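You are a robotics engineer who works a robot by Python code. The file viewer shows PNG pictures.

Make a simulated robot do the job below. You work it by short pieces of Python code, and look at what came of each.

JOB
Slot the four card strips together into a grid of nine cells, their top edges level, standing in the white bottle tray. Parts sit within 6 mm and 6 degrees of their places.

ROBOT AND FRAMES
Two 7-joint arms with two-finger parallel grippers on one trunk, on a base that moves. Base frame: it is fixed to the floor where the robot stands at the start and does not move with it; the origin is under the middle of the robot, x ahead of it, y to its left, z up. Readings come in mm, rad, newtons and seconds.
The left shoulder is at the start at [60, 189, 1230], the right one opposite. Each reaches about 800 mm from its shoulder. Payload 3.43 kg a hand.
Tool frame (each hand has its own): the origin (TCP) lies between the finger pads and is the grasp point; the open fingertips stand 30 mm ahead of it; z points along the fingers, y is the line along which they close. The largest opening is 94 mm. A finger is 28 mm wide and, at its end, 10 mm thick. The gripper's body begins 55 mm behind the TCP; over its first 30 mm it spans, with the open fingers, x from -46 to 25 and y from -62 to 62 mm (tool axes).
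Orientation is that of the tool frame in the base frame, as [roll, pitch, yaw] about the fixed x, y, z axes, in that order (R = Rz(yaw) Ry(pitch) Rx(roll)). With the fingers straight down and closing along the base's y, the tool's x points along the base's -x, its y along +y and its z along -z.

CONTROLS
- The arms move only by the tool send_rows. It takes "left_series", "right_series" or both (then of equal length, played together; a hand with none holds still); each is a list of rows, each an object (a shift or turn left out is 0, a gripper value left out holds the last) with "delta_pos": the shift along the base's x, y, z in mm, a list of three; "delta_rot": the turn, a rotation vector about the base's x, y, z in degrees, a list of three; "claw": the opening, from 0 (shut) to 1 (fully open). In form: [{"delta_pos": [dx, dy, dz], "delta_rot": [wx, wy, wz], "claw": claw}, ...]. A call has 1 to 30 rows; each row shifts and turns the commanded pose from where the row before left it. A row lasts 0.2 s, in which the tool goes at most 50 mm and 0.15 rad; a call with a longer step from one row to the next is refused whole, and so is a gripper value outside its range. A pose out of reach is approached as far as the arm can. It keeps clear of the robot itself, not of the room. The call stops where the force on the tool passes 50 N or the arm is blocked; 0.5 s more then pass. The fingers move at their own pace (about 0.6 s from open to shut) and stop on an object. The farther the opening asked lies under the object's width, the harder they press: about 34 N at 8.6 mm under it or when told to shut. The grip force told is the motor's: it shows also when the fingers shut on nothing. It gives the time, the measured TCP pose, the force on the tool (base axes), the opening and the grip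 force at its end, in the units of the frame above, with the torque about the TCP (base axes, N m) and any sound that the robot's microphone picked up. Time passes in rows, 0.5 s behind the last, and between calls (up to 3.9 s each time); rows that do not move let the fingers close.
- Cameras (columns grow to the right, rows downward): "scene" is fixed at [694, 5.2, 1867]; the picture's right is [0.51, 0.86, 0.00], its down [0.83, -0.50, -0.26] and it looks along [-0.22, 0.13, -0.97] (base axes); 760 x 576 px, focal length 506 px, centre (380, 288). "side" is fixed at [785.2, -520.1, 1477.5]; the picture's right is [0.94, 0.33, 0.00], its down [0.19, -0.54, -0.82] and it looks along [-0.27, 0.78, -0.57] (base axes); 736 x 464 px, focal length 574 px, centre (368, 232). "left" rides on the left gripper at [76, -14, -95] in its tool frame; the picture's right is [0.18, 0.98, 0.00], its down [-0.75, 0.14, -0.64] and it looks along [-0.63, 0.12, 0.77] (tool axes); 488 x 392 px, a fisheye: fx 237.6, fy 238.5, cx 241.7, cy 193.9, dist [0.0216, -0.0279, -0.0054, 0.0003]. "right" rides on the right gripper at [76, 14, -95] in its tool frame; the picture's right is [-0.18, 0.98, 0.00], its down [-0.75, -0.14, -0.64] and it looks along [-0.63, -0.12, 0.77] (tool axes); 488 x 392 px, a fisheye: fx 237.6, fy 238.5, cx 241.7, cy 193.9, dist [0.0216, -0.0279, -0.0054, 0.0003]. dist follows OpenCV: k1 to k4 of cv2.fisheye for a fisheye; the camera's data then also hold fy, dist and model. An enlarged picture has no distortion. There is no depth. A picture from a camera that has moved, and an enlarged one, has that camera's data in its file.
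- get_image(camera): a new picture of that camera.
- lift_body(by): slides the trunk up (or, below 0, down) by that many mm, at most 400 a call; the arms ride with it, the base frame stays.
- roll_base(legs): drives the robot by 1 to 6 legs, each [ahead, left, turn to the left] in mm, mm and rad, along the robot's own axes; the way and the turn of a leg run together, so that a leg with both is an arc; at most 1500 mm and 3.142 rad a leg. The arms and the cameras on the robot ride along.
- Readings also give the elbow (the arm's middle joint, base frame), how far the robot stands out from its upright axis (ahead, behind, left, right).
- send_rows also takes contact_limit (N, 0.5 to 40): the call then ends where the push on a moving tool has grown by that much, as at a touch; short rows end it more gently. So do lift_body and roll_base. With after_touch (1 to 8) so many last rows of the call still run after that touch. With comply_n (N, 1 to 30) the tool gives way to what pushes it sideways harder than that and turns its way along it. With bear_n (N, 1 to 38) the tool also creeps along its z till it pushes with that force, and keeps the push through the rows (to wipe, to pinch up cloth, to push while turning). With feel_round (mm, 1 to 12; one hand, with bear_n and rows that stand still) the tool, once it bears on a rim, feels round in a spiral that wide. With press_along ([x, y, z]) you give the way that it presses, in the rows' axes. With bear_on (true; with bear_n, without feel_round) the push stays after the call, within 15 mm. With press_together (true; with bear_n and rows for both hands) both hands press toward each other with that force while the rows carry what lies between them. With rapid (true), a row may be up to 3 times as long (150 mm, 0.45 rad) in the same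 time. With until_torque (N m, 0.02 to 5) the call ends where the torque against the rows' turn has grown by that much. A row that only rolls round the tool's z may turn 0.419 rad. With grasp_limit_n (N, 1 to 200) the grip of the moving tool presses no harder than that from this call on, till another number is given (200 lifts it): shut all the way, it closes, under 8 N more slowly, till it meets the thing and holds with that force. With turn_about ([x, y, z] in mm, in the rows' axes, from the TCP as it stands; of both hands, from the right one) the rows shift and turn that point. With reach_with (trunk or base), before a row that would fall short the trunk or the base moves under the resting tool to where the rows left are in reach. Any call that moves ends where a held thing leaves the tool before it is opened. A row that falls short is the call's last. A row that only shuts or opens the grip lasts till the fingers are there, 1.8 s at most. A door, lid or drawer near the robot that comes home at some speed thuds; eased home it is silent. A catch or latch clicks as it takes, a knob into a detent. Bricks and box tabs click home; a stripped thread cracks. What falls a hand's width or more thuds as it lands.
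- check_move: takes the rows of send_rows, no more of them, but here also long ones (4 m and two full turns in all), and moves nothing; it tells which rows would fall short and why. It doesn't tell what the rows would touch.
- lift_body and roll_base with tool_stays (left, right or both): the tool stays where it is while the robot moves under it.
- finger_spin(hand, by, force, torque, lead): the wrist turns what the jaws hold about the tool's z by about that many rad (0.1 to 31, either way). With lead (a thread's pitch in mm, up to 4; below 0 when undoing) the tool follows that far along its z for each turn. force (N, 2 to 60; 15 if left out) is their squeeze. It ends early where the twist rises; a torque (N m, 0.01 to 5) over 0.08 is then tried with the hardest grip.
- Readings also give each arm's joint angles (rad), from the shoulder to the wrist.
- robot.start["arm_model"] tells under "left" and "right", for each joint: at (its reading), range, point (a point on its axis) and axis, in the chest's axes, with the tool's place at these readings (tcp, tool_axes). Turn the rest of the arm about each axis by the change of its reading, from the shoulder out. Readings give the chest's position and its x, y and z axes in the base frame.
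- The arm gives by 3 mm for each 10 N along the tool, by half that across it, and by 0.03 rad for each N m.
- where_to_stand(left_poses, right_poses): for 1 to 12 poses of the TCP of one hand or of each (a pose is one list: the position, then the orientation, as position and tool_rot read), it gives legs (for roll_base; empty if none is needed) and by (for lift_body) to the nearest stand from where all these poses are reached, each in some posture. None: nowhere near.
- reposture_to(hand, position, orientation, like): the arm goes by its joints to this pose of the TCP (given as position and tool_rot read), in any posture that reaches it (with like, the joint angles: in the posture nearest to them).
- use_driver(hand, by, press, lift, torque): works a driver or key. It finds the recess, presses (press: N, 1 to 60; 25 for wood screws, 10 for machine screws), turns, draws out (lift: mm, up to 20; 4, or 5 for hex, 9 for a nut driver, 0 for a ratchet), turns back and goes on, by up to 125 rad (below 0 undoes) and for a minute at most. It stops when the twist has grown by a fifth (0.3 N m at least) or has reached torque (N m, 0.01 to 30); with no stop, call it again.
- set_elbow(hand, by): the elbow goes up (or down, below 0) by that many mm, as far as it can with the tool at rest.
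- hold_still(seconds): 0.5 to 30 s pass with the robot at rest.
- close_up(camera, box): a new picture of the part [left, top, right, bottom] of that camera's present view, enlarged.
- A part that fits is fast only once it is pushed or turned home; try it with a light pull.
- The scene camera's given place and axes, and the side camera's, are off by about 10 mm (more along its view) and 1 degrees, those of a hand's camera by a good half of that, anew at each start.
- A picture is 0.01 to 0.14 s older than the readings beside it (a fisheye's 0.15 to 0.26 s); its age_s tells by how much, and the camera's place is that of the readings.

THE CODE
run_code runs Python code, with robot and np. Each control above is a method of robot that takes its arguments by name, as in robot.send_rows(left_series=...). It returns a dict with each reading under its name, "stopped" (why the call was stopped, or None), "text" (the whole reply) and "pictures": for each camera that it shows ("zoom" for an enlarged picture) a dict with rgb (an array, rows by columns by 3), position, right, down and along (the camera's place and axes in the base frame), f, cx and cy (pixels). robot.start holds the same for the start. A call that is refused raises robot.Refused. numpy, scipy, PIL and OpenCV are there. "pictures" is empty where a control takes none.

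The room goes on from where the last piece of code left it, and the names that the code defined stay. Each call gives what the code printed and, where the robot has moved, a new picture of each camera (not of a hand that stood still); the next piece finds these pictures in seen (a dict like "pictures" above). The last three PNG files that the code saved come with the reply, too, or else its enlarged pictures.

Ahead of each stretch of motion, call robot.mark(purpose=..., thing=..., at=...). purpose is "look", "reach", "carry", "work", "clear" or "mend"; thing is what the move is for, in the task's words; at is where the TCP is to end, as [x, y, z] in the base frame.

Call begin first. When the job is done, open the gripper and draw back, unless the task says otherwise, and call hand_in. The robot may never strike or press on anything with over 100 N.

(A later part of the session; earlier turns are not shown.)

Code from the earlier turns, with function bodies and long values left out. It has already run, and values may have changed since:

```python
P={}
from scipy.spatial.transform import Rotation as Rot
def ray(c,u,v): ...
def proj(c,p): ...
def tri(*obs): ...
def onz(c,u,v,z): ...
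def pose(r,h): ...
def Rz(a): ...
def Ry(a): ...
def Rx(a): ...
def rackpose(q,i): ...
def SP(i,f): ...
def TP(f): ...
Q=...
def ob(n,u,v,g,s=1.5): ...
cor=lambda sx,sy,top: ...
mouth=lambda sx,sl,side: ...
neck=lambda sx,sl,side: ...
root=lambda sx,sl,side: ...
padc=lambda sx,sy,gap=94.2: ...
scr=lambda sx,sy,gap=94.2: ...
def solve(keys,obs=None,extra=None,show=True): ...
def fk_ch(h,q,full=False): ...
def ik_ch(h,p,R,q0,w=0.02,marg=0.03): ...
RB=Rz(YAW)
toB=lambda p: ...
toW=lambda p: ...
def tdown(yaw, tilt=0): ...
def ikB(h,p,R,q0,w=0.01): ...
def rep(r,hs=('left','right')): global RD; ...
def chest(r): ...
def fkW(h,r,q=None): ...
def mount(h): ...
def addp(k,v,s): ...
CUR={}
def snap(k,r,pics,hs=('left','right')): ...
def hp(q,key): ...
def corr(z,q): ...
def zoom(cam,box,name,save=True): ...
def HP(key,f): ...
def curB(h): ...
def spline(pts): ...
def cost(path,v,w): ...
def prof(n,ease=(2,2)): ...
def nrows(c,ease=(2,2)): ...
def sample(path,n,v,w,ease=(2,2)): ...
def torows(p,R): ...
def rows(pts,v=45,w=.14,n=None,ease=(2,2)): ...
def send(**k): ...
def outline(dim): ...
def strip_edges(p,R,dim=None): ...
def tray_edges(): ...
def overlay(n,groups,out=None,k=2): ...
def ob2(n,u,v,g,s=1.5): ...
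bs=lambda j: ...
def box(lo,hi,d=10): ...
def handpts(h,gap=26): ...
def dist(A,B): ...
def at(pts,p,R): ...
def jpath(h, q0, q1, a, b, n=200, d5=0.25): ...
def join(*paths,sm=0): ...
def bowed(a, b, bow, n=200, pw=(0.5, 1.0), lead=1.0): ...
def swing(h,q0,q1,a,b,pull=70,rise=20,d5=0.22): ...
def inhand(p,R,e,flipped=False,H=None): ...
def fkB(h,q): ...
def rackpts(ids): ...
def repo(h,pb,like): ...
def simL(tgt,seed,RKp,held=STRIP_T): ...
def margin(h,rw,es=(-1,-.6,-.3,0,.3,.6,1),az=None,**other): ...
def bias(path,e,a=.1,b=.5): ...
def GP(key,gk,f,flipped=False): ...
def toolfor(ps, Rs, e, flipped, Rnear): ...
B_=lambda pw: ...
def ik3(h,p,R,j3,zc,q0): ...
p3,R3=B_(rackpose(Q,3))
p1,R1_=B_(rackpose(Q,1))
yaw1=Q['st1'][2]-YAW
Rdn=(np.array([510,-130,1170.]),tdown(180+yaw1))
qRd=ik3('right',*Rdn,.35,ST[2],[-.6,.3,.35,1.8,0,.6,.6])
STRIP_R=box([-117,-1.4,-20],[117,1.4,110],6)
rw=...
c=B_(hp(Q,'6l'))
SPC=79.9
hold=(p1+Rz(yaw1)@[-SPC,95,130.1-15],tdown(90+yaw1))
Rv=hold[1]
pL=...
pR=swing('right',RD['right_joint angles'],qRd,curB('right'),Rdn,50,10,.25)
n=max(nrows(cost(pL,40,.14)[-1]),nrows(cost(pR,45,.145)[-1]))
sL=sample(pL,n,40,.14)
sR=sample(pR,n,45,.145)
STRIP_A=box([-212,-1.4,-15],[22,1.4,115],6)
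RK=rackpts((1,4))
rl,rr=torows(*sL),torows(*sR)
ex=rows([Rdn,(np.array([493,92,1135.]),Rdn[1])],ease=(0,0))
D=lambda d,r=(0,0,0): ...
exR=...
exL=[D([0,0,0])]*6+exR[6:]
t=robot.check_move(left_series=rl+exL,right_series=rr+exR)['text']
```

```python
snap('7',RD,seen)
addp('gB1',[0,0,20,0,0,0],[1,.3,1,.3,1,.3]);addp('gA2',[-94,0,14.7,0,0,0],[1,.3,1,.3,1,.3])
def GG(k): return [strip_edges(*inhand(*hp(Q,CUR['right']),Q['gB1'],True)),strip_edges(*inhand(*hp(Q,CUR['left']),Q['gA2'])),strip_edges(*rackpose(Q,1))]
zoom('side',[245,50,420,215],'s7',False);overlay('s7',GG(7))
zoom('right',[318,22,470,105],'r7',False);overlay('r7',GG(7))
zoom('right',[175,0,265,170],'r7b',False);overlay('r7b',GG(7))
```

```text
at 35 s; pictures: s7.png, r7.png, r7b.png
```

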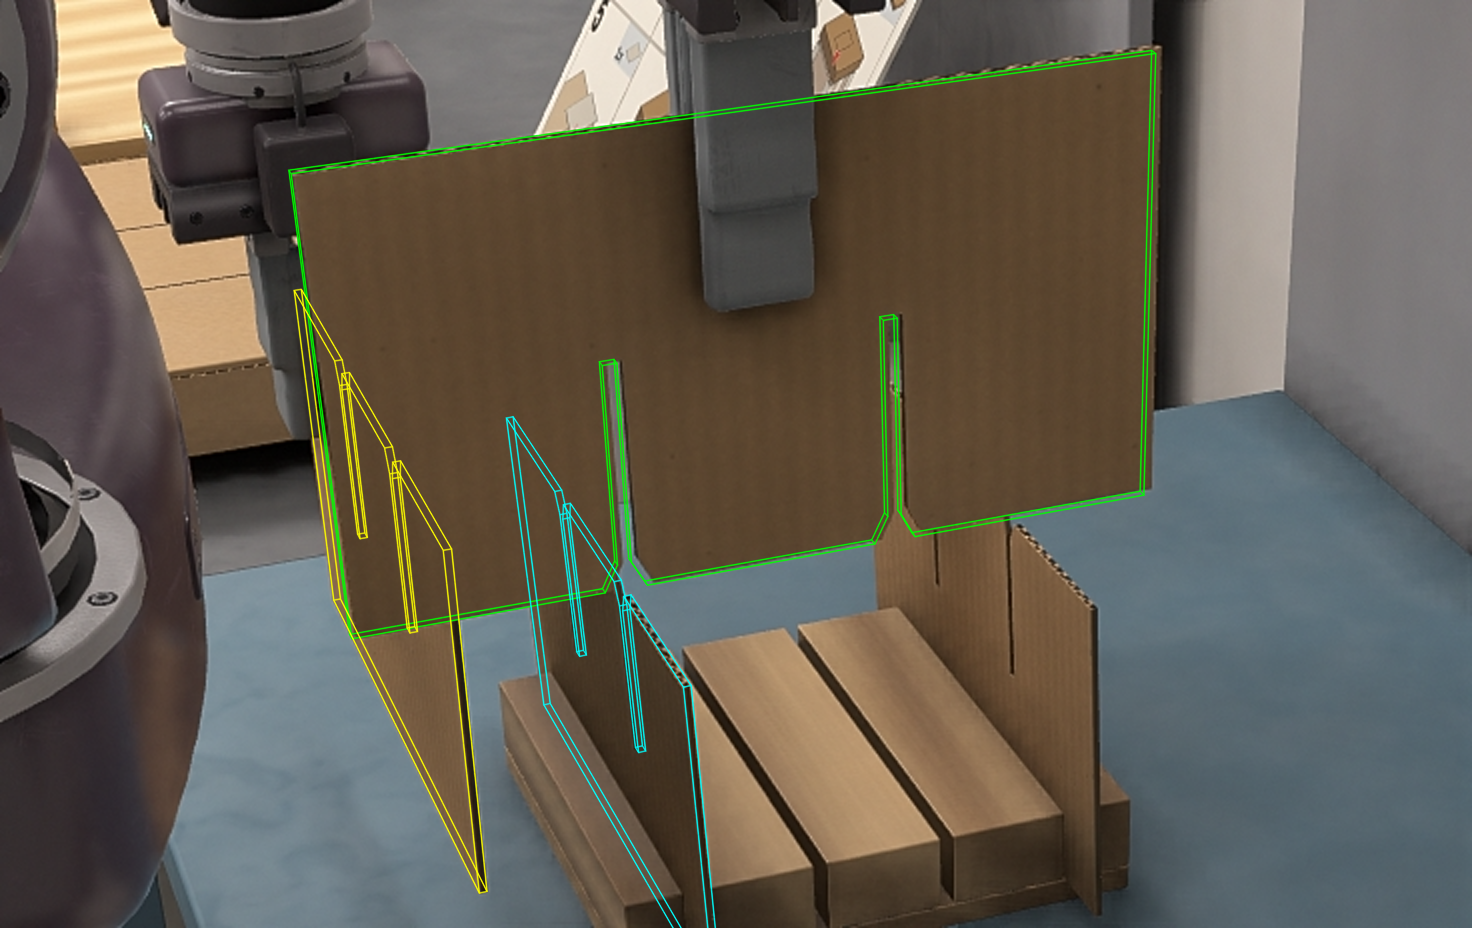

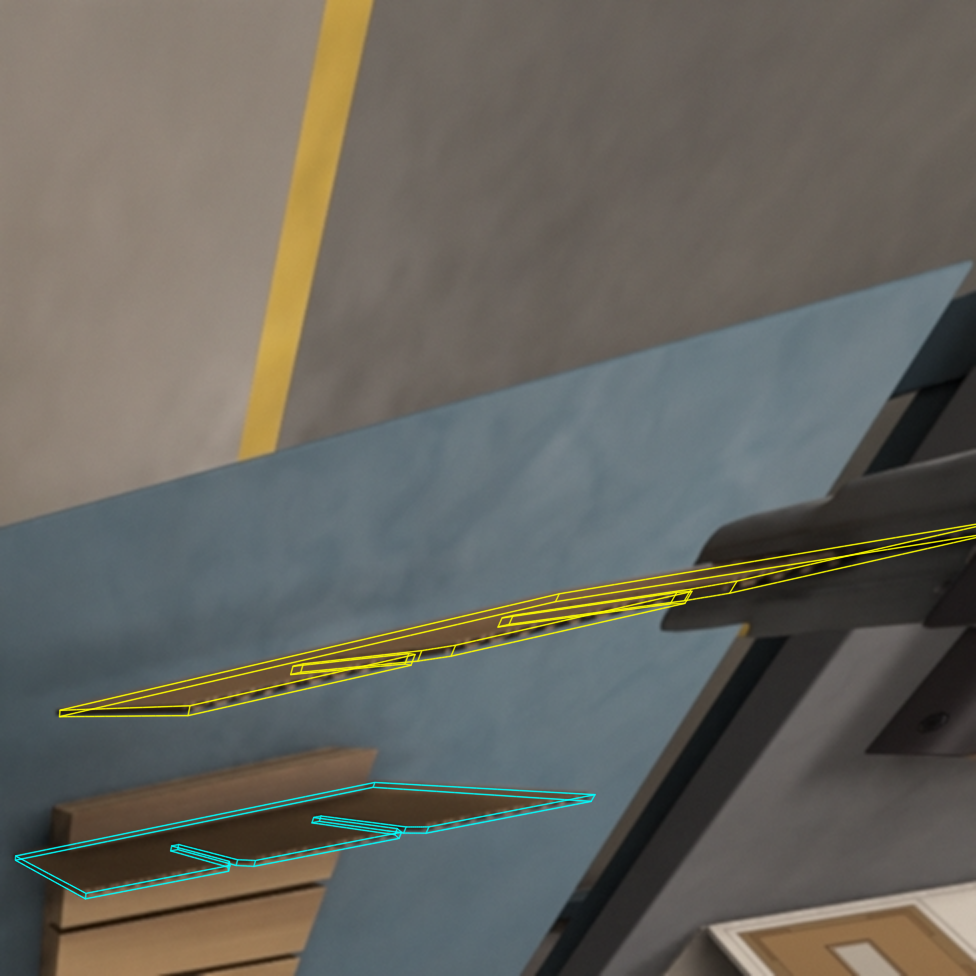

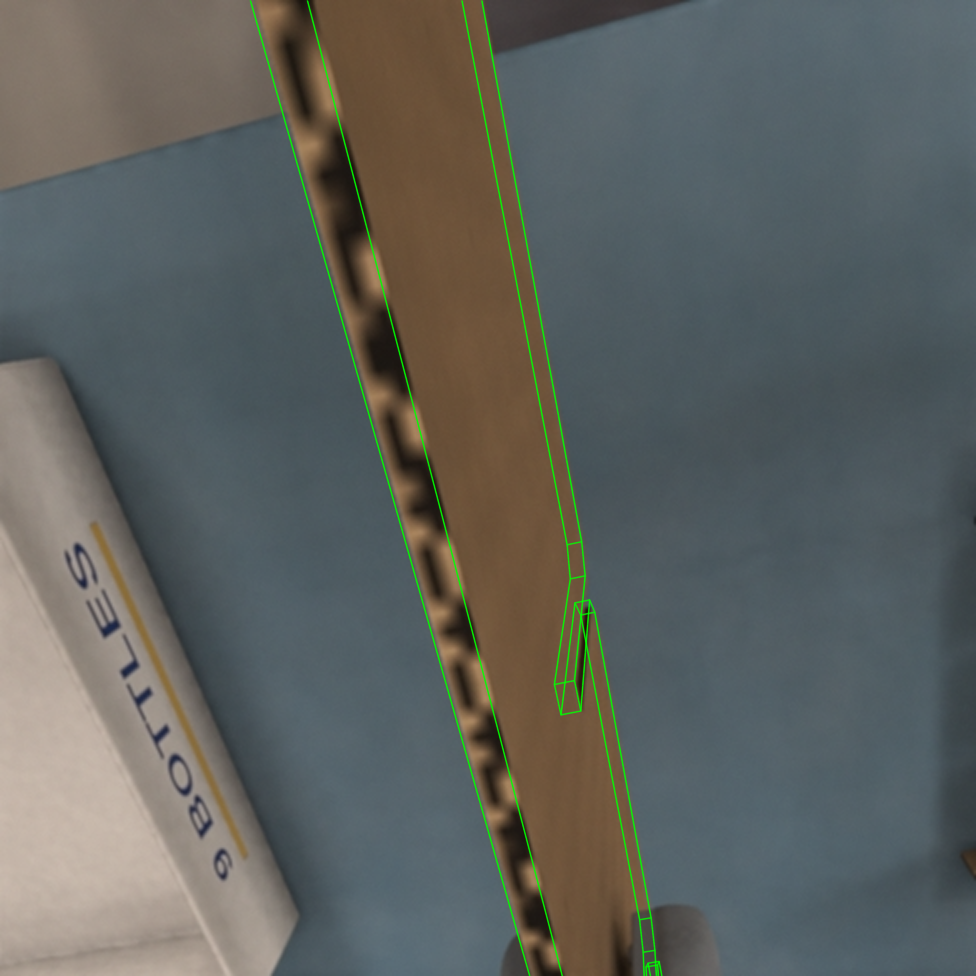

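```python
EG={}
def hits(o,X,bx):
    p,R,lo,hi=bx;a=R.T@(o-p);d=(X-o)@R
    with np.errstate(divide='ignore',invalid='ignore'):
        t1=(np.array(lo)-a)/d;t2=(np.array(hi)-a)/d
    tn=np.minimum(t1,t2).max(1);tf=np.maximum(t1,t2).min(1)
    return (tn<tf)&(tn<1)&(tn>0)
def handboxes(key,gap=6.4):
    p,R=hp(Q,key);return [(p,R,[-17,-gap/2-18,-60],[17,gap/2+18,32]),(p,R,[-27,-60,-110],[27,60,-53]),(p,R,[-50,-20,-110],[-25,20,-65]),(p,R,[-55,-55,-260],[55,55,-105])]
def stripbox(pR): return [(pR[0],pR[1],[-2.5,-119,-2],[2.5,119,132])]
def rackbox():
    p,R=rackpose(Q,1);return [(p,Rz(Q['st1'][2]),[-26,-90,-11],[176,90,32])]
def trayboxes():
    x,y,yaw,W,zt,zf,tw=Q['tray'];p=np.array([x,y,0]);R=Rz(yaw);a=W/2+.5;b=W/2-tw-.5
    return [(p,R,lo,hi) for lo,hi in[([-a,-a,790],[-b,a,zt+1]),([b,-a,790],[a,a,zt+1]),([-a,-a,790],[a,-b,zt+1]),([-a,b,790],[a,a,zt+1])]]
from scipy.ndimage import map_coordinates,gaussian_filter
def measure(n,X,T,rng,thr=5):
    c=corr(P[n],Q);im=P[n].setdefault('sm',gaussian_filter(P[n]['rgb'].astype(float),(.7,.7,0)));h,w=im.shape[:2]
    uv=proj(c,X);t=proj(c,X+T*.1)-uv;t/=np.linalg.norm(t,axis=1)[:,None];nr=np.c_[-t[:,1],t[:,0]]
    s=np.arange(-rng-1,rng+1.01,.25);pr=0
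    for k in(-2,-1,0,1,2):
        g=uv[:,None]+nr[:,None]*s[None,:,None]+k*t[:,None]
        pr=pr+np.stack([map_coordinates(im[...,ch],[g[...,1],g[...,0]],order=1) for ch in range(3)],-1)/5
    d=pr[:,4:]-pr[:,:-4];chroma=(pr[...,0]-pr[...,2]);gr=np.sqrt((d**2).mean(-1)*.5+(chroma[:,4:]-chroma[:,:-4])**2)
    j=gr.argmax(1);off=np.array([(lambda a:(s[2:-2][a]*gr[i,a]**2).sum()/max(1e-9,(gr[i,a]**2).sum()))(slice(max(0,j[i]-4),j[i]+5)) for i in range(len(j))])
    ok=(gr.max(1)>thr)&(j>1)&(j<gr.shape[1]-2)&(uv[:,0]>rng+3)&(uv[:,0]<w-rng-4)&(uv[:,1]>rng+3)&(uv[:,1]<h-rng-4)&((X-c['position'])@c['along']>10)
    return ok,uv+nr*off[:,None],nr
def edges(n,tag,posef,occ,rng=5,step=5,sig=1.5):
    p,R=posef(Q);c=corr(P[n],Q);o=outline(Q['dim']);t=Q['dim'][2];cam=R.T@(c['position']-p);I=[];F=[];SX=[]
    for i in range(len(o)):
        a,b=o[i],o[(i+1)%len(o)];l=np.linalg.norm(b-a)
        if l<6:continue
        m=np.array([0,-(b-a)[1],(b-a)[0]])/l;k=max(1,int(l/step))
        for f in (np.arange(k)+.5)/k:
            for sx in(-1,1):
                x=np.r_[sx*t/2,a+(b-a)*f];v=cam-x
                if (v[0]*sx>0)!=(v@m>0):
                    if 50<l<65 and abs(v[1]/v[0])*t>2.2:continue
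                    if l<15 and abs(v[1]/v[0])*t>4:continue
                    I.append(i);F.append(f);SX.append(sx)
    I=np.array(I);F=np.array(F);SX=np.array(SX)
    def pts(q,I=I,F=F,SX=SX):
        o=outline(q['dim']);p,R=posef(q);return p+np.c_[SX*q['dim'][2]/2,o[I]+(o[(I+1)%len(o)]-o[I])*F[:,None]]@R.T
    X=pts(Q);T=np.c_[0*F,o[(I+1)%len(o)]-o[I]]@R.T;T/=np.linalg.norm(T,axis=1)[:,None]
    ok,uv,nr=measure(n,X,T,rng)
    for bx in occ:ok&=~hits(c['position'],X,bx)
    EG[n,tag]=(n,(lambda q:pts(q,I[ok],F[ok],SX[ok])),uv[ok],nr[ok],sig)
def eres(q,keys=None):
    out=[np.zeros(0)];cs={}
    for k,(n,f,uv,nr,s) in EG.items():
        if (keys is not None and k not in keys) or not len(uv):continue
        if n not in cs:cs[n]=corr(P[n],q)
        e=((proj(cs[n],f(q))-uv)*nr).sum(1);out.append(np.sign(e)*np.sqrt(np.log1p(e**2))/s)
    return np.concatenate(out)
def erep(keys=None):
    for k,(n,f,uv,nr,s) in EG.items():
        if (keys is None or k in keys) and len(uv):
            e=((proj(corr(P[n],Q),f(Q))-uv)*nr).sum(1);print(k,len(e),'med |e| %.2f'%np.median(abs(e)),'in %.2f'%(abs(e)<1).mean())
zoom('scene',[355,170,535,275],'c7',False);zoom('left',[215,75,360,240],'l7',False)
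fB=lambda k:(lambda q:inhand(*hp(q,k),q['gB1'],True,q['dim'][1]));fA=lambda k:(lambda q:inhand(*hp(q,k),q['gA2'],False,q['dim'][1]));fS=lambda i:(lambda q:rackpose(q,i))
import time
for rng in(7,3):
    t0=time.time()
    hb=handboxes('7l')+handboxes('7r');b_=stripbox(fB('7r')(Q));a_=stripbox(fA('7l')(Q))
    for n in('s7','c7','r7b'):edges(n,'B',fB('7r'),hb,rng)
    for n in('s7','r7','l7'):edges(n,'A2',fA('7l'),hb+b_,min(rng,4));edges(n,'A1',fS(1),hb+b_+a_+rackbox(),3)
    for n in('c4','r4','r4b'):edges(n,'B',lambda q:inhand(*hp(q,'4l'),q['gB1L'],False,q['dim'][1]),handboxes('4l'),3)
    _=solve(list(Q),extra=eres,show=rng==3);print(time.time()-t0)
erep()
```

```text
12.091530561447144
cam_side [ 5.23  9.48 -4.6  -0.2  -0.39  0.53] +- [0.78 0.93 1.01 0.05 0.04 0.06]
cam_scene [-0.61  3.17 12.9   0.88 -0.66  0.76] +- [0.8  0.77 0.85 0.05 0.05 0.04]
cam_left [ 2.32  1.64 -3.86  0.03 -0.11 -0.03] +- [0.23 0.33 0.38 0.09 0.08 0.08]
cam_right [-0.83 -7.3   0.69  0.85 -0.15 -0.02] +- [0.24 0.4  0.53 0.11 0.07 0.07]
dim [235.4  129.73   2.76  39.94   4.08  12.23   7.82  66.72] +- [0.25 0.2  0.06 0.07 0.1  0.1  0.21 0.25]
z0 [810.84] +- [0.49]
st1 [320.6  444.77  40.    -1.95] +- [0.34 0.36 0.07 0.12]
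st2 [359.13 477.13  39.98   1.72] +- [0.39 0.39 0.09 0.16]
st3 [397.15 508.96  40.02   1.87] +- [0.43 0.41 0.11 0.18]
st4 [435.28 540.96  40.07  -1.95] +- [0.52 0.48 0.15 0.25]
tray [699.81   0.53  39.7  246.18 889.57 804.03   4.08] +- [0.54 0.53 0.1  0.56 0.88 2.41 0.72]
pad [13.66  0.83 29.81] +- [0.18 0.16 0.36]
scr [  7.56  63.21 -48.61] +- [0.09 0.25 0.44]
h0l [ 0.03 -0.9   0.15 -0.05  0.04  0.04] +- [0.25 0.29 0.29 0.06 0.06 0.06]
h0r [-0.08 -0.06  0.46  0.01 -0.    0.01] +- [0.39 0.41 0.45 0.07 0.07 0.07]
h1l [ 0.62  0.54  0.26  0.07 -0.02 -0.03] +- [0.28 0.34 0.41 0.07 0.06 0.06]
h1r [-0.26  0.08 -0.49 -0.02 -0.01 -0.  ] +- [0.32 0.32 0.4  0.06 0.06 0.06]
h2l [-0.25  0.27  0.01 -0.05  0.03  0.02] +- [0.26 0.27 0.3  0.07 0.07 0.06]
bs [-24.34  21.63  39.41 -64.28] +- [0.25 0.13 0.12 0.5 ]
h3l [ 0.21  0.36 -0.26 -0.   -0.06 -0.01] +- [0.27 0.31 0.4  0.06 0.07 0.06]
h4l [-0.06 -0.4  -0.42  0.03 -0.02  0.04] +- [0.33 0.37 0.39 0.07 0.07 0.07]
h4r [-0.51 -0.24  0.19 -0.04  0.   -0.01] +- [0.42 0.44 0.4  0.07 0.06 0.06]
gB1L [-0.23  0.15  4.86  0.37  0.09 -0.04] +- [0.25 0.18 0.44 0.1  0.1  0.08]
h5r [ 0.  0.  0.  0. -0.  0.] +- [0.5  0.5  0.5  0.07 0.07 0.07]
h6l [ 0.  0.  0.  0. -0. -0.] +- [0.5  0.5  0.5  0.07 0.07 0.07]
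h7l [-0.22 -0.05 -0.19  0.02  0.    0.01] +- [0.34 0.32 0.4  0.06 0.07 0.07]
h7r [0.6  0.27 0.33 0.04 0.03 0.01] +- [0.35 0.33 0.45 0.07 0.06 0.06]
gB1 [-0.56 -0.01 19.76 -0.05 -0.37  0.03] +- [0.39 0.17 0.54 0.08 0.11 0.08]
gA2 [-93.86  -0.1   14.45  -0.01  -0.11  -0.03] +- [0.55 0.17 0.72 0.1  0.33 0.1 ]
rms 0.5420517906949828
r1_rack [161. 444.] [-3.31 -1.39]
8.759378433227539
('s7', 'B') 173 med |e| 0.19 in 0.98
('c7', 'B') 142 med |e| 0.08 in 0.97
('r7b', 'B') 35 med |e| 0.05 in 1.00
('s7', 'A2') 75 med |e| 0.03 in 1.00
('s7', 'A1') 37 med |e| 0.27 in 0.84
('r7', 'A2') 111 med |e| 0.06 in 0.98
('r7', 'A1') 90 med |e| 0.25 in 1.00
('l7', 'A2') 35 med |e| 0.13 in 1.00
('l7', 'A1') 44 med |e| 0.16 in 0.93
('c4', 'B') 94 med |e| 0.35 in 0.77
('r4', 'B') 40 med |e| 0.18 in 0.80
('r4b', 'B') 62 med |e| 0.11 in 0.98
at 35 s; pictures: 184_zoom.png, 185_zoom.png
```

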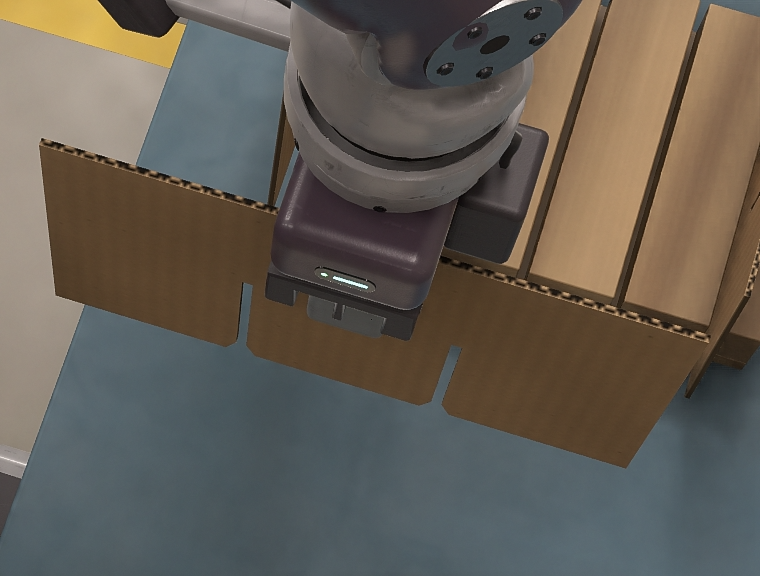

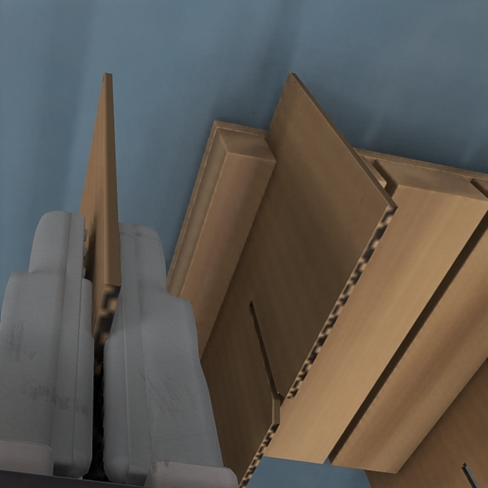

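```python
def targets(zA,zB):
    p,_=rackpose(Q,1);R=Rz(Q['st1'][2]);s=Q['dim'][3];H=Q['dim'][1]
    tl=toolfor(p+R@[-2*s,0,zA],R,Q['gA2'],False,RB@tdown(90))
    tr=toolfor(p+R@[-s,-s,zB+H],R@Rz(90)@Ry(180),Q['gB1'],True,RB@tdown(180))
    return B_(tl),B_(tr)
tl,tr=targets(65,65+130+14);cl,cr=B_(hp(Q,'7l')),B_(hp(Q,'7r'));print(tl[0],tr[0],cl[0],cr[0])
rr=rows([cr,((cr[0]+tr[0])/2+[0,20,10],tr[1]),tr],v=42);rl=rows([cl,tl],n=len(rr))
t=robot.check_move(left_series=rl,right_series=rr)['text'];print(t)
if t.startswith('every'):
    robot.mark(purpose='carry',thing='card strips',at=toW(tr[0]-[0,0,65]).tolist())
    r=send(left_series=rl,right_series=rr)
    if r['stopped'] is None: rep(robot.lift_body(by=-65))
```

```text
[452.9  226.13 991.12] [ 491.47   92.13 1129.8 ] [452.08 227.98 989.94] [ 510.95 -129.59 1168.33]
every row is in reach
t 37.3 stopped None chest [ 197.05 -138.4  1298.3 ] base [237.9, 22.4, 0.704]
left B [453.82 226.67 991.8 ] x [0.004, 1.0, -0.003] z [0.006, -0.003, -1.0] F [ 0.22 -0.05 -0.4 ] M [0.02 0.01 0.01] gap 6.6 34.0 q [0.731, 0.145, 1.185, 1.648, 0.019, 0.161, -2.327]
right B [ 491.32   90.63 1130.1 ] x [-1.0, 0.004, 0.009] z [-0.009, -0.001, -1.0] F [-0.28 -0.02 -0.7 ] M [0.03 0.02 0.01] gap 6.4 34.4 q [-1.056, 0.761, 0.12, 1.403, 0.01, 0.86, 1.054]
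>> left joints allow a turn about the tool's z of: [0.698, -6.283]
>> right joints allow a turn about the tool's z of: [0.698, -4.014]
t 38.6 stopped None chest [ 197.62 -138.35 1234.3 ] base [237.9, 22.4, 0.704]
left B [454.24 226.71 928.2 ] x [0.004, 1.0, -0.003] z [0.006, -0.003, -1.0] F [-0.26 -0.31  0.  ] M [0.03 0.02 0.  ] gap 6.6 33.8 q [0.733, 0.148, 1.192, 1.639, 0.019, 0.159, -2.328]
right B [ 491.05   89.68 1065.6 ] x [-1.0, 0.004, 0.009] z [-0.009, -0.001, -1.0] F [-0.14 -0.01  0.5 ] M [ 0.02 -0.04 -0.02] gap 6.4 33.3 q [-1.058, 0.763, 0.124, 1.398, 0.009, 0.86, 1.054]
at 39 s; pictures: scene, right, left, side
```

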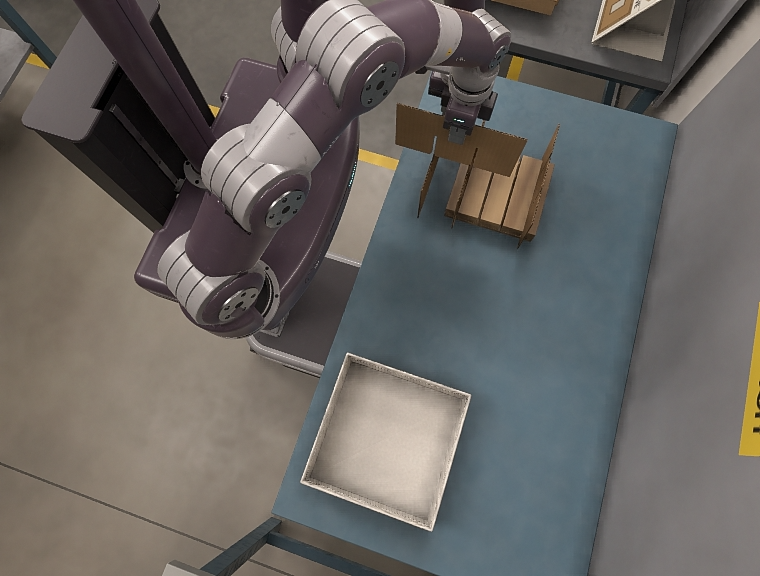

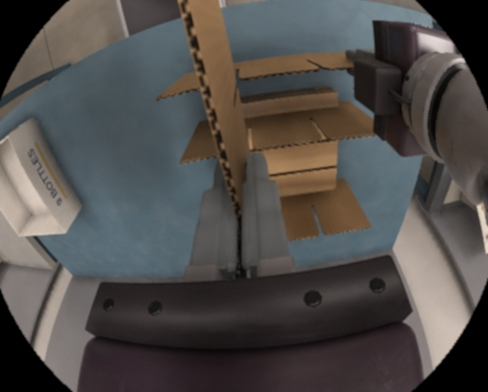

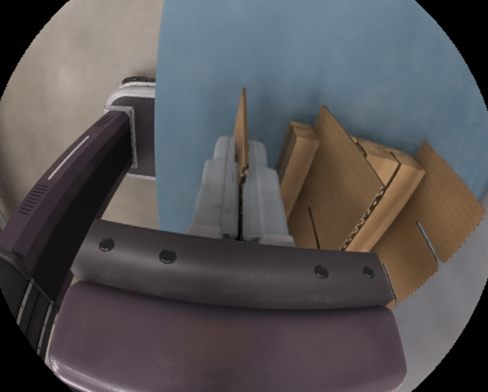

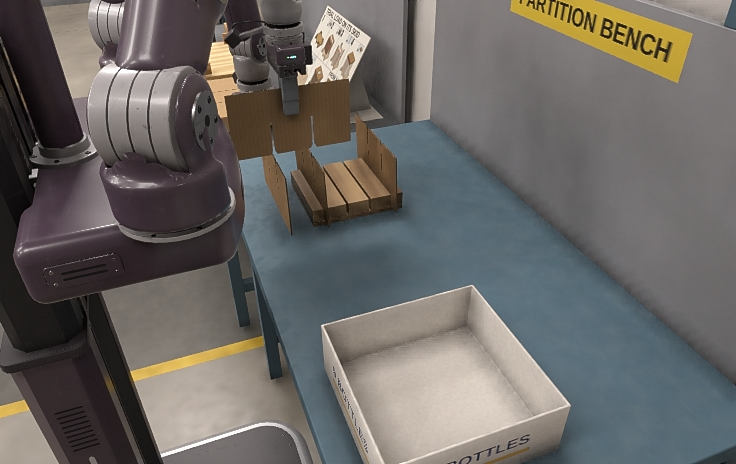

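```python
snap('8',RD,seen)
zoom('side',[225,78,355,236],'s8',False);zoom('side',[255,140,330,190],'s8b',False);zoom('scene',[392,98,532,230],'c8',False);zoom('scene',[420,138,490,190],'c8b',False);zoom('right',[150,45,375,175],'r8',False);zoom('left',[225,80,390,255],'l8',False)
def fit3(k,names,keys,A1=fS(1),occ0=None,rngs=(6,3)):
    for rng in rngs:
        hb=handboxes(k+'l')+handboxes(k+'r')+(occ0 or []);b_=stripbox(fB(k+'r')(Q));a_=stripbox(fA(k+'l')(Q));a1=stripbox(A1(Q))
        for n in names:
            if n[0]!='l':edges(n,'B',fB(k+'r'),hb+a_+a1,rng)
            edges(n,'A2',fA(k+'l'),hb+b_+a1,rng);edges(n,'A1',A1,hb+b_+a_+rackbox(),min(rng,4))
        ek=[e for e in EG if e[0] in names]
        solve(keys,obs=[],extra=lambda q:eres(q,ek),show=rng==rngs[-1])
    erep(ek)
fit3('8',['s8','c8','r8','l8'],['h8l','h8r'])
_=solve(list(Q),extra=eres,show=False);print(Q['gB1'],Q['gA2'],Q['dim'],Q['h8l'],Q['h8r'])
overlay('s8b',GG(8));overlay('c8b',GG(8));overlay('r8',GG(8))
def ang(R): return np.degrees(Rot.from_matrix(R).as_rotvec())
tl,tr=targets(0,130);cl,cr=B_(hp(Q,'8l')),B_(hp(Q,'8r'))
print('L',tl[0]-cl[0],ang(tl[1]@cl[1].T),'R',tr[0]-cr[0],ang(tr[1]@cr[1].T))
```

```text
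h8l [-0.07 -0.26  0.28  0.05  0.07 -0.08] +- [0.15 0.11 0.23 0.06 0.06 0.04]
h8r [-0.77  0.14  1.05  0.03  0.06  0.08] +- [0.11 0.11 0.14 0.04 0.04 0.04]
rms 0
('s8', 'B') 158 med |e| 0.20 in 0.97
('s8', 'A2') 84 med |e| 0.39 in 1.00
('s8', 'A1') 51 med |e| 0.32 in 0.82
('c8', 'B') 158 med |e| 0.27 in 0.97
('c8', 'A2') 71 med |e| 0.16 in 1.00
('c8', 'A1') 41 med |e| 1.07 in 0.46
('r8', 'B') 33 med |e| 0.24 in 0.91
('r8', 'A2') 95 med |e| 0.21 in 0.92
('r8', 'A1') 79 med |e| 0.47 in 0.91
('l8', 'A2') 35 med |e| 0.16 in 1.00
('l8', 'A1') 35 med |e| 0.65 in 0.71
[-0.39  0.05 20.04 -0.04 -0.36 -0.  ] [-94.3   -0.05  14.26   0.04   0.04   0.  ] [235.58 129.81   2.76  39.97   4.1   12.24   7.83  66.76] [ 0.03 -0.28  0.21  0.03  0.03 -0.03] [-0.57  0.25  0.67 -0.    0.04  0.05]
L [-1.27  0.42 -2.46] [0.02 0.26 0.  ] R [ -0.41   0.96 -15.97] [-0.   -0.2  -0.09]
at 39 s; pictures: s8b.png, c8b.png, r8.png
```

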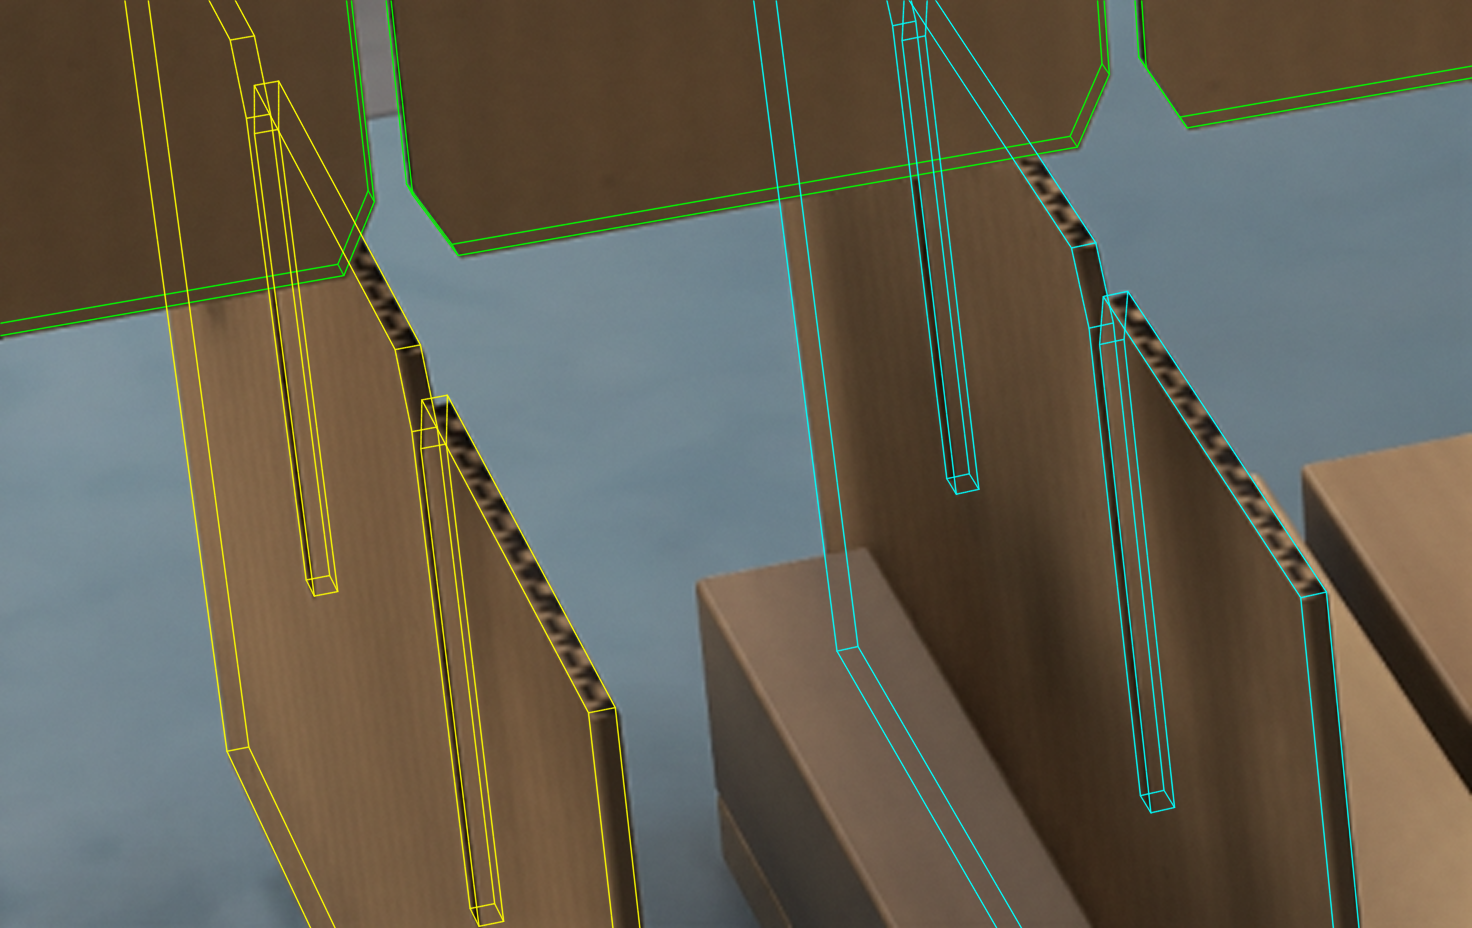

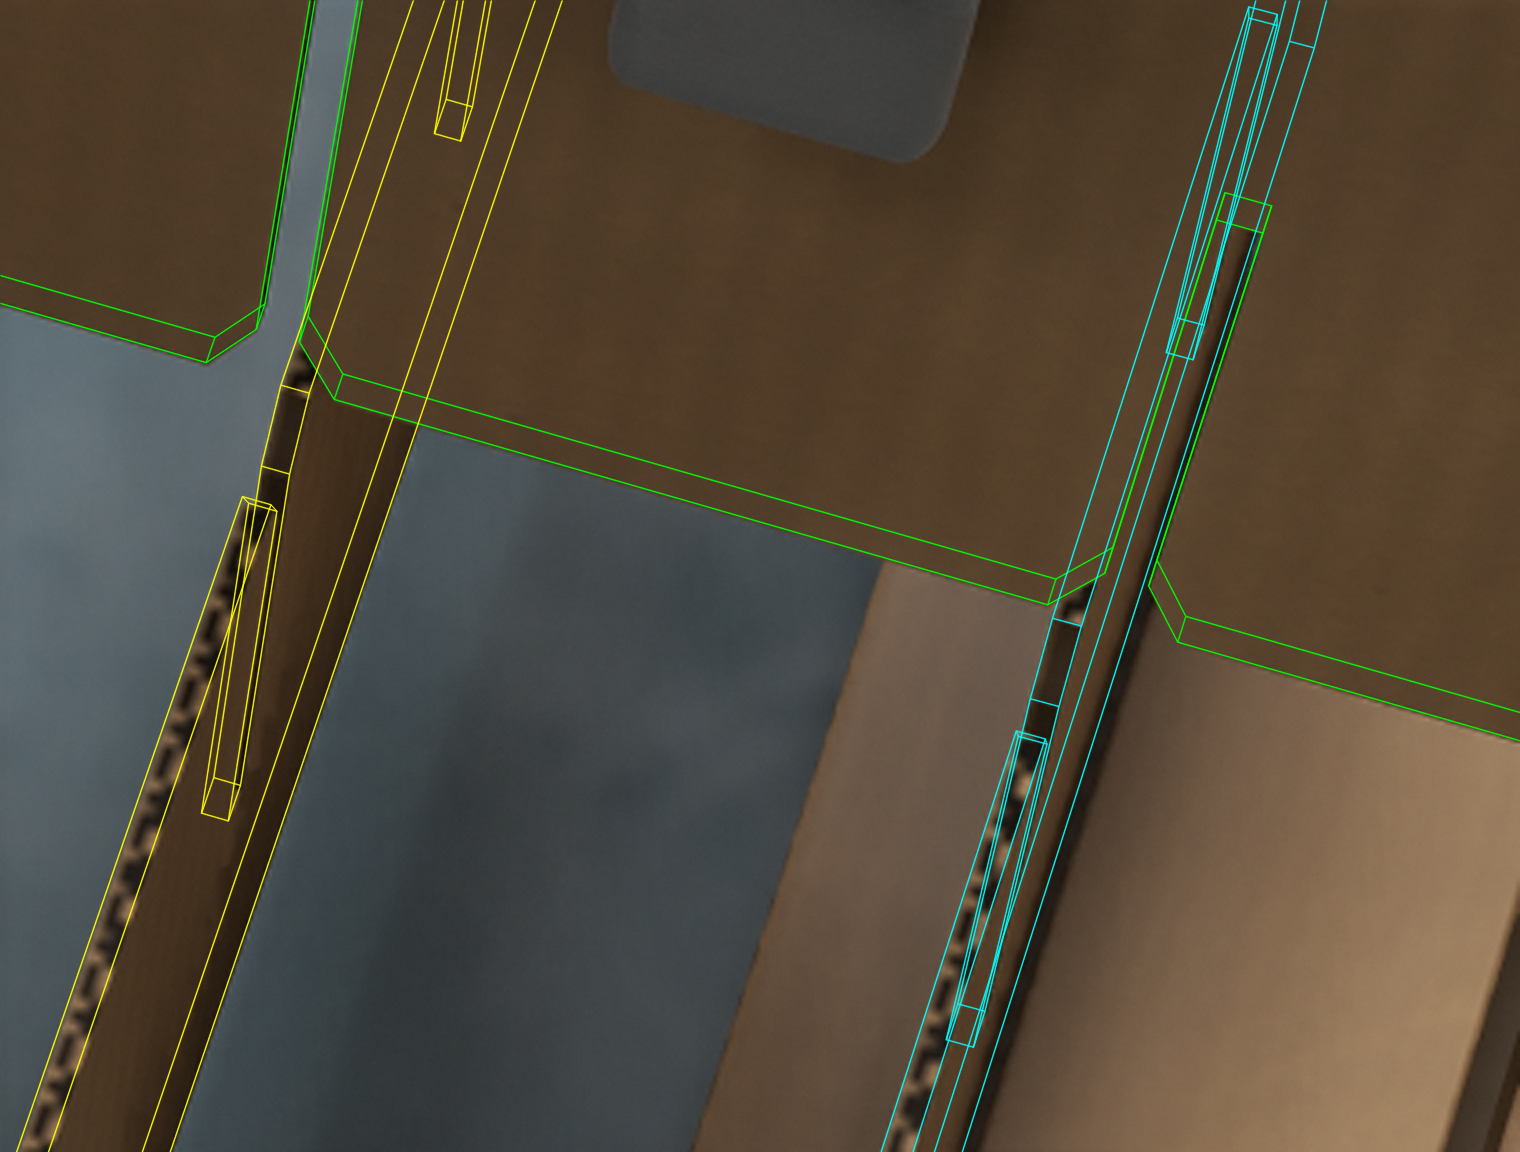

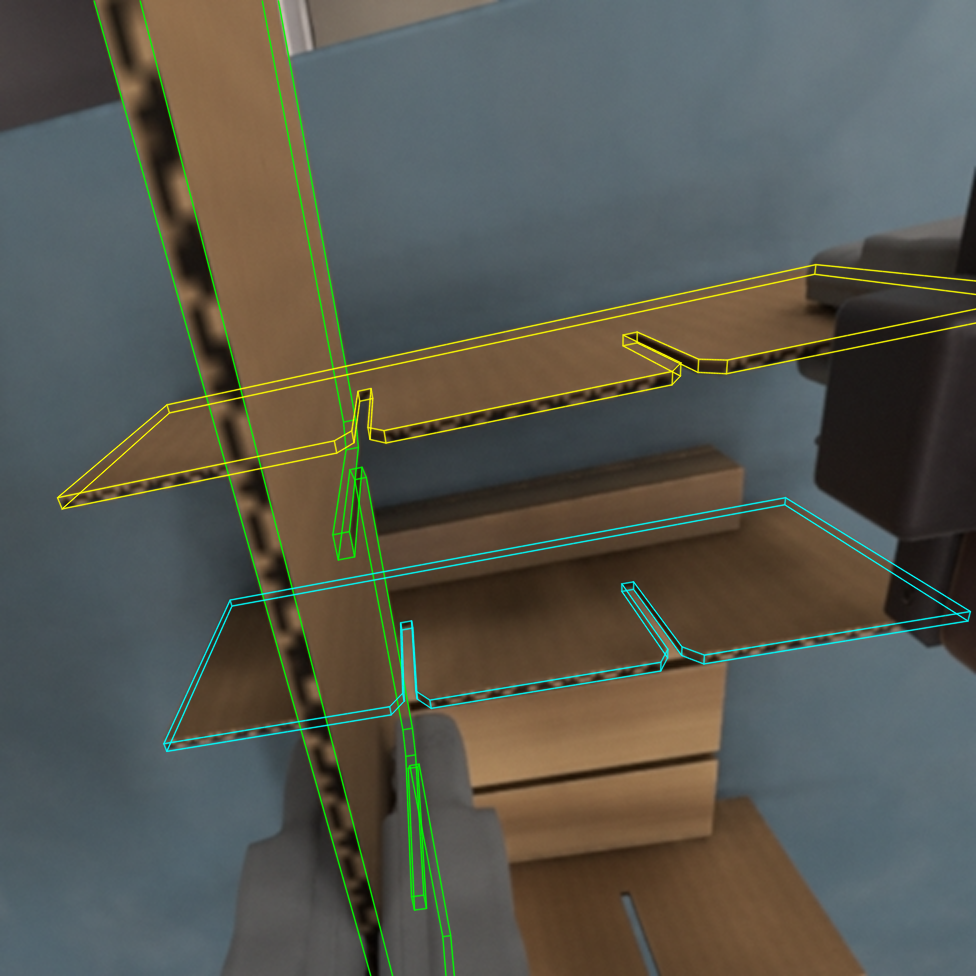

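```python
robot.mark(purpose='work',thing='card strip',at=toW(cr[0]-[0,0,111]).tolist())
rr=[D([-.2,.8,-8],[0,-.15,-.05]),D([0,0,-8]),D([0,0,-20]),D([0,0,-20])]
rl=[D([-1.2,.1,-1])]+[{}]*3
print(robot.check_move(left_series=rl+[{}],right_series=rr+[D([0,0,-58])])['text'])
r=send(left_series=rl,right_series=rr,contact_limit=3)
snap('9',RD,None)
zoom('side',[225,100,360,240],'s9',False);zoom('scene',[392,110,532,235],'c9',False);zoom('right',[130,55,385,205],'r9',False)
fit3('9',['s9','c9','r9'],['h9l','h9r'])
tl,tr=targets(0,130);cl,cr=B_(hp(Q,'9l')),B_(hp(Q,'9r'))
print('L',tl[0]-cl[0],ang(tl[1]@cl[1].T),'R',tr[0]-cr[0],ang(tr[1]@cr[1].T))
```

```text
every row is in reach
t 41.4 stopped None chest [ 197.8  -137.98 1234.3 ] base [237.9, 22.4, 0.704]
left B [453.13 226.33 924.9 ] x [0.004, 1.0, -0.003] z [0.006, -0.003, -1.0] F [ 0.06 -0.7   0.  ] M [-0.    0.03  0.01] gap 6.6 34.2 q [0.737, 0.15, 1.194, 1.639, 0.021, 0.154, -2.332]
right B [ 490.13   93.86 1009.2 ] x [-1.0, 0.003, 0.003] z [-0.003, -0.002, -1.0] F [ 0.36 -0.04 -0.2 ] M [0.   0.04 0.  ] gap 6.4 33.6 q [-1.063, 0.853, 0.175, 1.375, 0.002, 0.74, 1.065]
>> left joints allow a turn about the tool's z of: [0.698, -6.283]
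>> right joints allow a turn about the tool's z of: [0.698, -4.014]
h9l [ 0.25  0.09  0.6  -0.01 -0.01 -0.03] +- [0.21 0.24 0.38 0.06 0.06 0.05]
h9r [ 1.29 -0.29 -0.23 -0.    0.01 -0.04] +- [0.11 0.12 0.15 0.05 0.04 0.04]
rms 0
('s9', 'B') 124 med |e| 0.28 in 0.83
('s9', 'A2') 64 med |e| 0.06 in 0.94
('s9', 'A1') 38 med |e| 0.35 in 0.76
('c9', 'B') 124 med |e| 0.21 in 0.91
('c9', 'A2') 60 med |e| 0.19 in 0.97
('c9', 'A1') 43 med |e| 0.57 in 0.77
('r9', 'B') 30 med |e| 0.19 in 0.93
('r9', 'A2') 93 med |e| 0.03 in 0.99
('r9', 'A1') 84 med |e| 0.32 in 0.88
L [-0.21  0.06 -0.12] [ 0.1   0.21 -0.03] R [ 0.55 -0.51 40.9 ] [ 0.05  0.18 -0.09]
at 41 s; pictures: scene, right, side, 200_zoom.png, 201_zoom.png, 202_zoom.png
```

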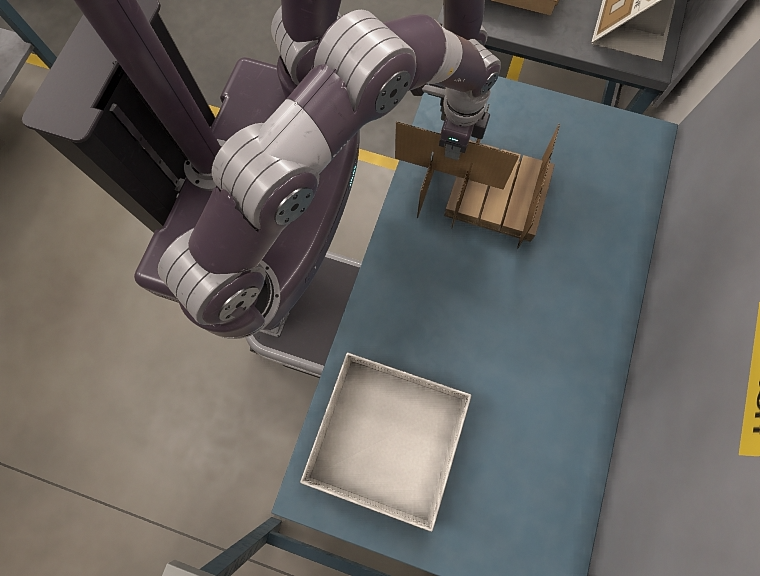

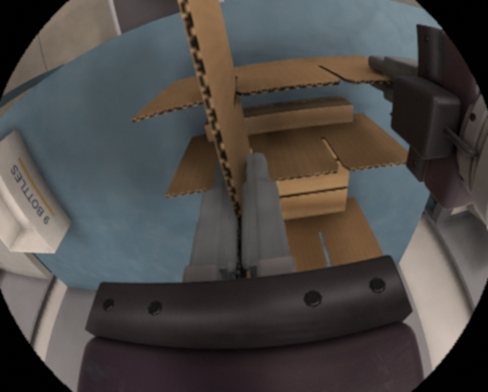

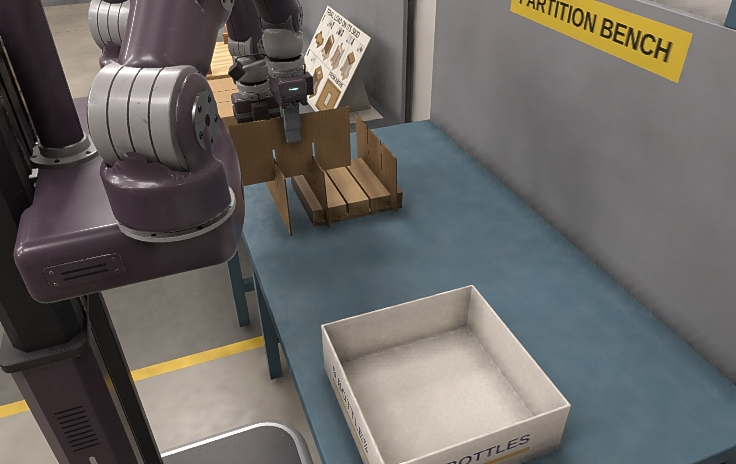

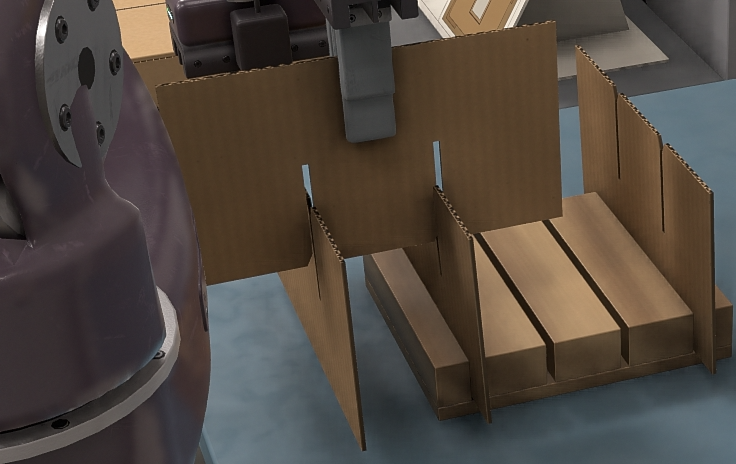

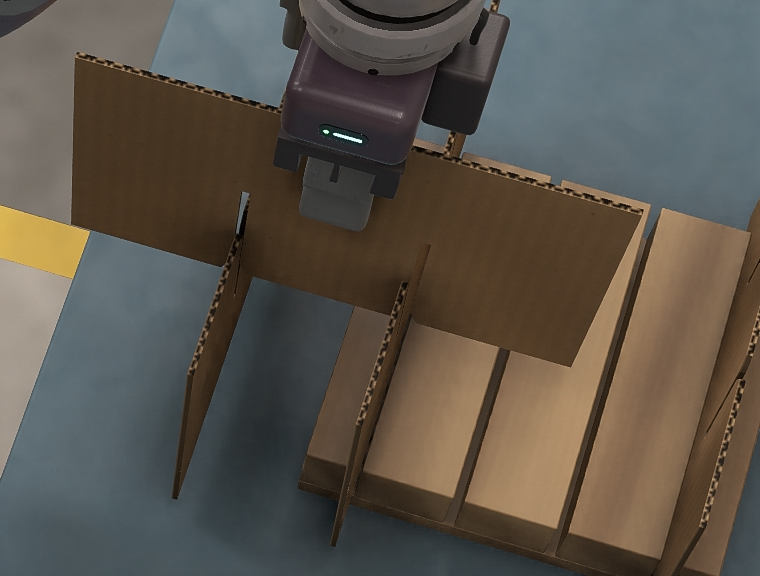

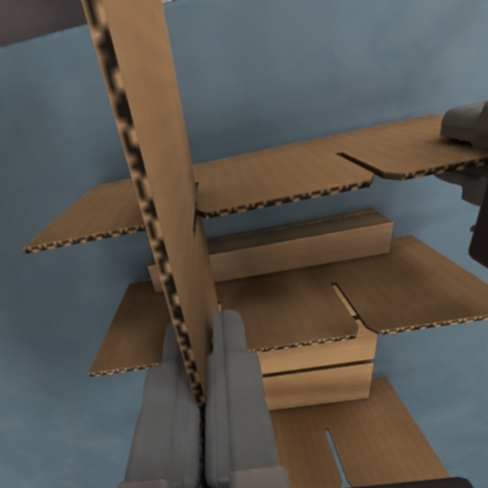

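```python
s_,c_=corr(P['s9'],Q),corr(P['c9'],Q)
zs=[]
for a,b in[((436,368),(307,457)),((609,333),(556,526)),((537,348),(462,501))]:
    p,e=tri((s_,*a),(c_,*b));print(toB(p),e);zs.append(p[2])
print(toB(tri((s_,439,420),(c_,299,488))[0]))
zb=np.median(zs);bot=Q['z0'][0]+130-40.9;dz=bot-zb-1.0;print(zb,bot,dz)
if 52<dz<62:
    r=send(right_series=[D([.3,-.3,-15]),D([0,0,-15]),D([0,0,-15]),D([0,0,-(dz-48)]),D([0,0,-3])],contact_limit=3.5)
    zoom('side',[225,110,360,240],'s10',False);zoom('scene',[392,120,532,235],'c10',False)
```

```text
[507.72  41.01 840.37] [0.07 0.07]
[626.29  47.29 833.72] [2.71 2.71]
[579.49  46.84 833.64] [4.37 4.37]
[507.62  43.11 800.45]
833.7230860596219 899.6934062745383 64.97032021491646
at 41 s; pictures: none, as the robot has not moved
```

```python
r=send(right_series=[D([.3,-.3,-15]),D([0,0,-15]),D([0,0,-15]),D([0,0,-10]),D([0,0,-3])],contact_limit=3.5)
snap('10',RD,None)
zoom('side',[225,110,360,240],'s10',False);zoom('scene',[392,120,532,235],'c10',False)
```

```text
t 44.3 stopped None chest [ 197.8  -137.98 1234.3 ] base [237.9, 22.4, 0.704]
left B [453.13 226.33 924.9 ] x [0.004, 1.0, -0.003] z [0.006, -0.003, -1.0] F [0.61 0.4  0.2 ] M [ 0.01  0.02 -0.01] gap 6.6 34.0 q [0.737, 0.15, 1.194, 1.639, 0.021, 0.154, -2.332]
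right B [490.45  91.76 952.1 ] x [-1.0, 0.003, 0.003] z [-0.003, -0.002, -1.0] F [-0.82 -1.27 -0.1 ] M [ 0.01  0.01 -0.01] gap 6.4 33.6 q [-1.061, 0.969, 0.211, 1.318, 0.003, 0.644, 1.061]
>> right joints allow a turn about the tool's z of: [1.92, -4.014]
at 44 s; pictures: scene, right, side, 207_zoom.png, 208_zoom.png
```

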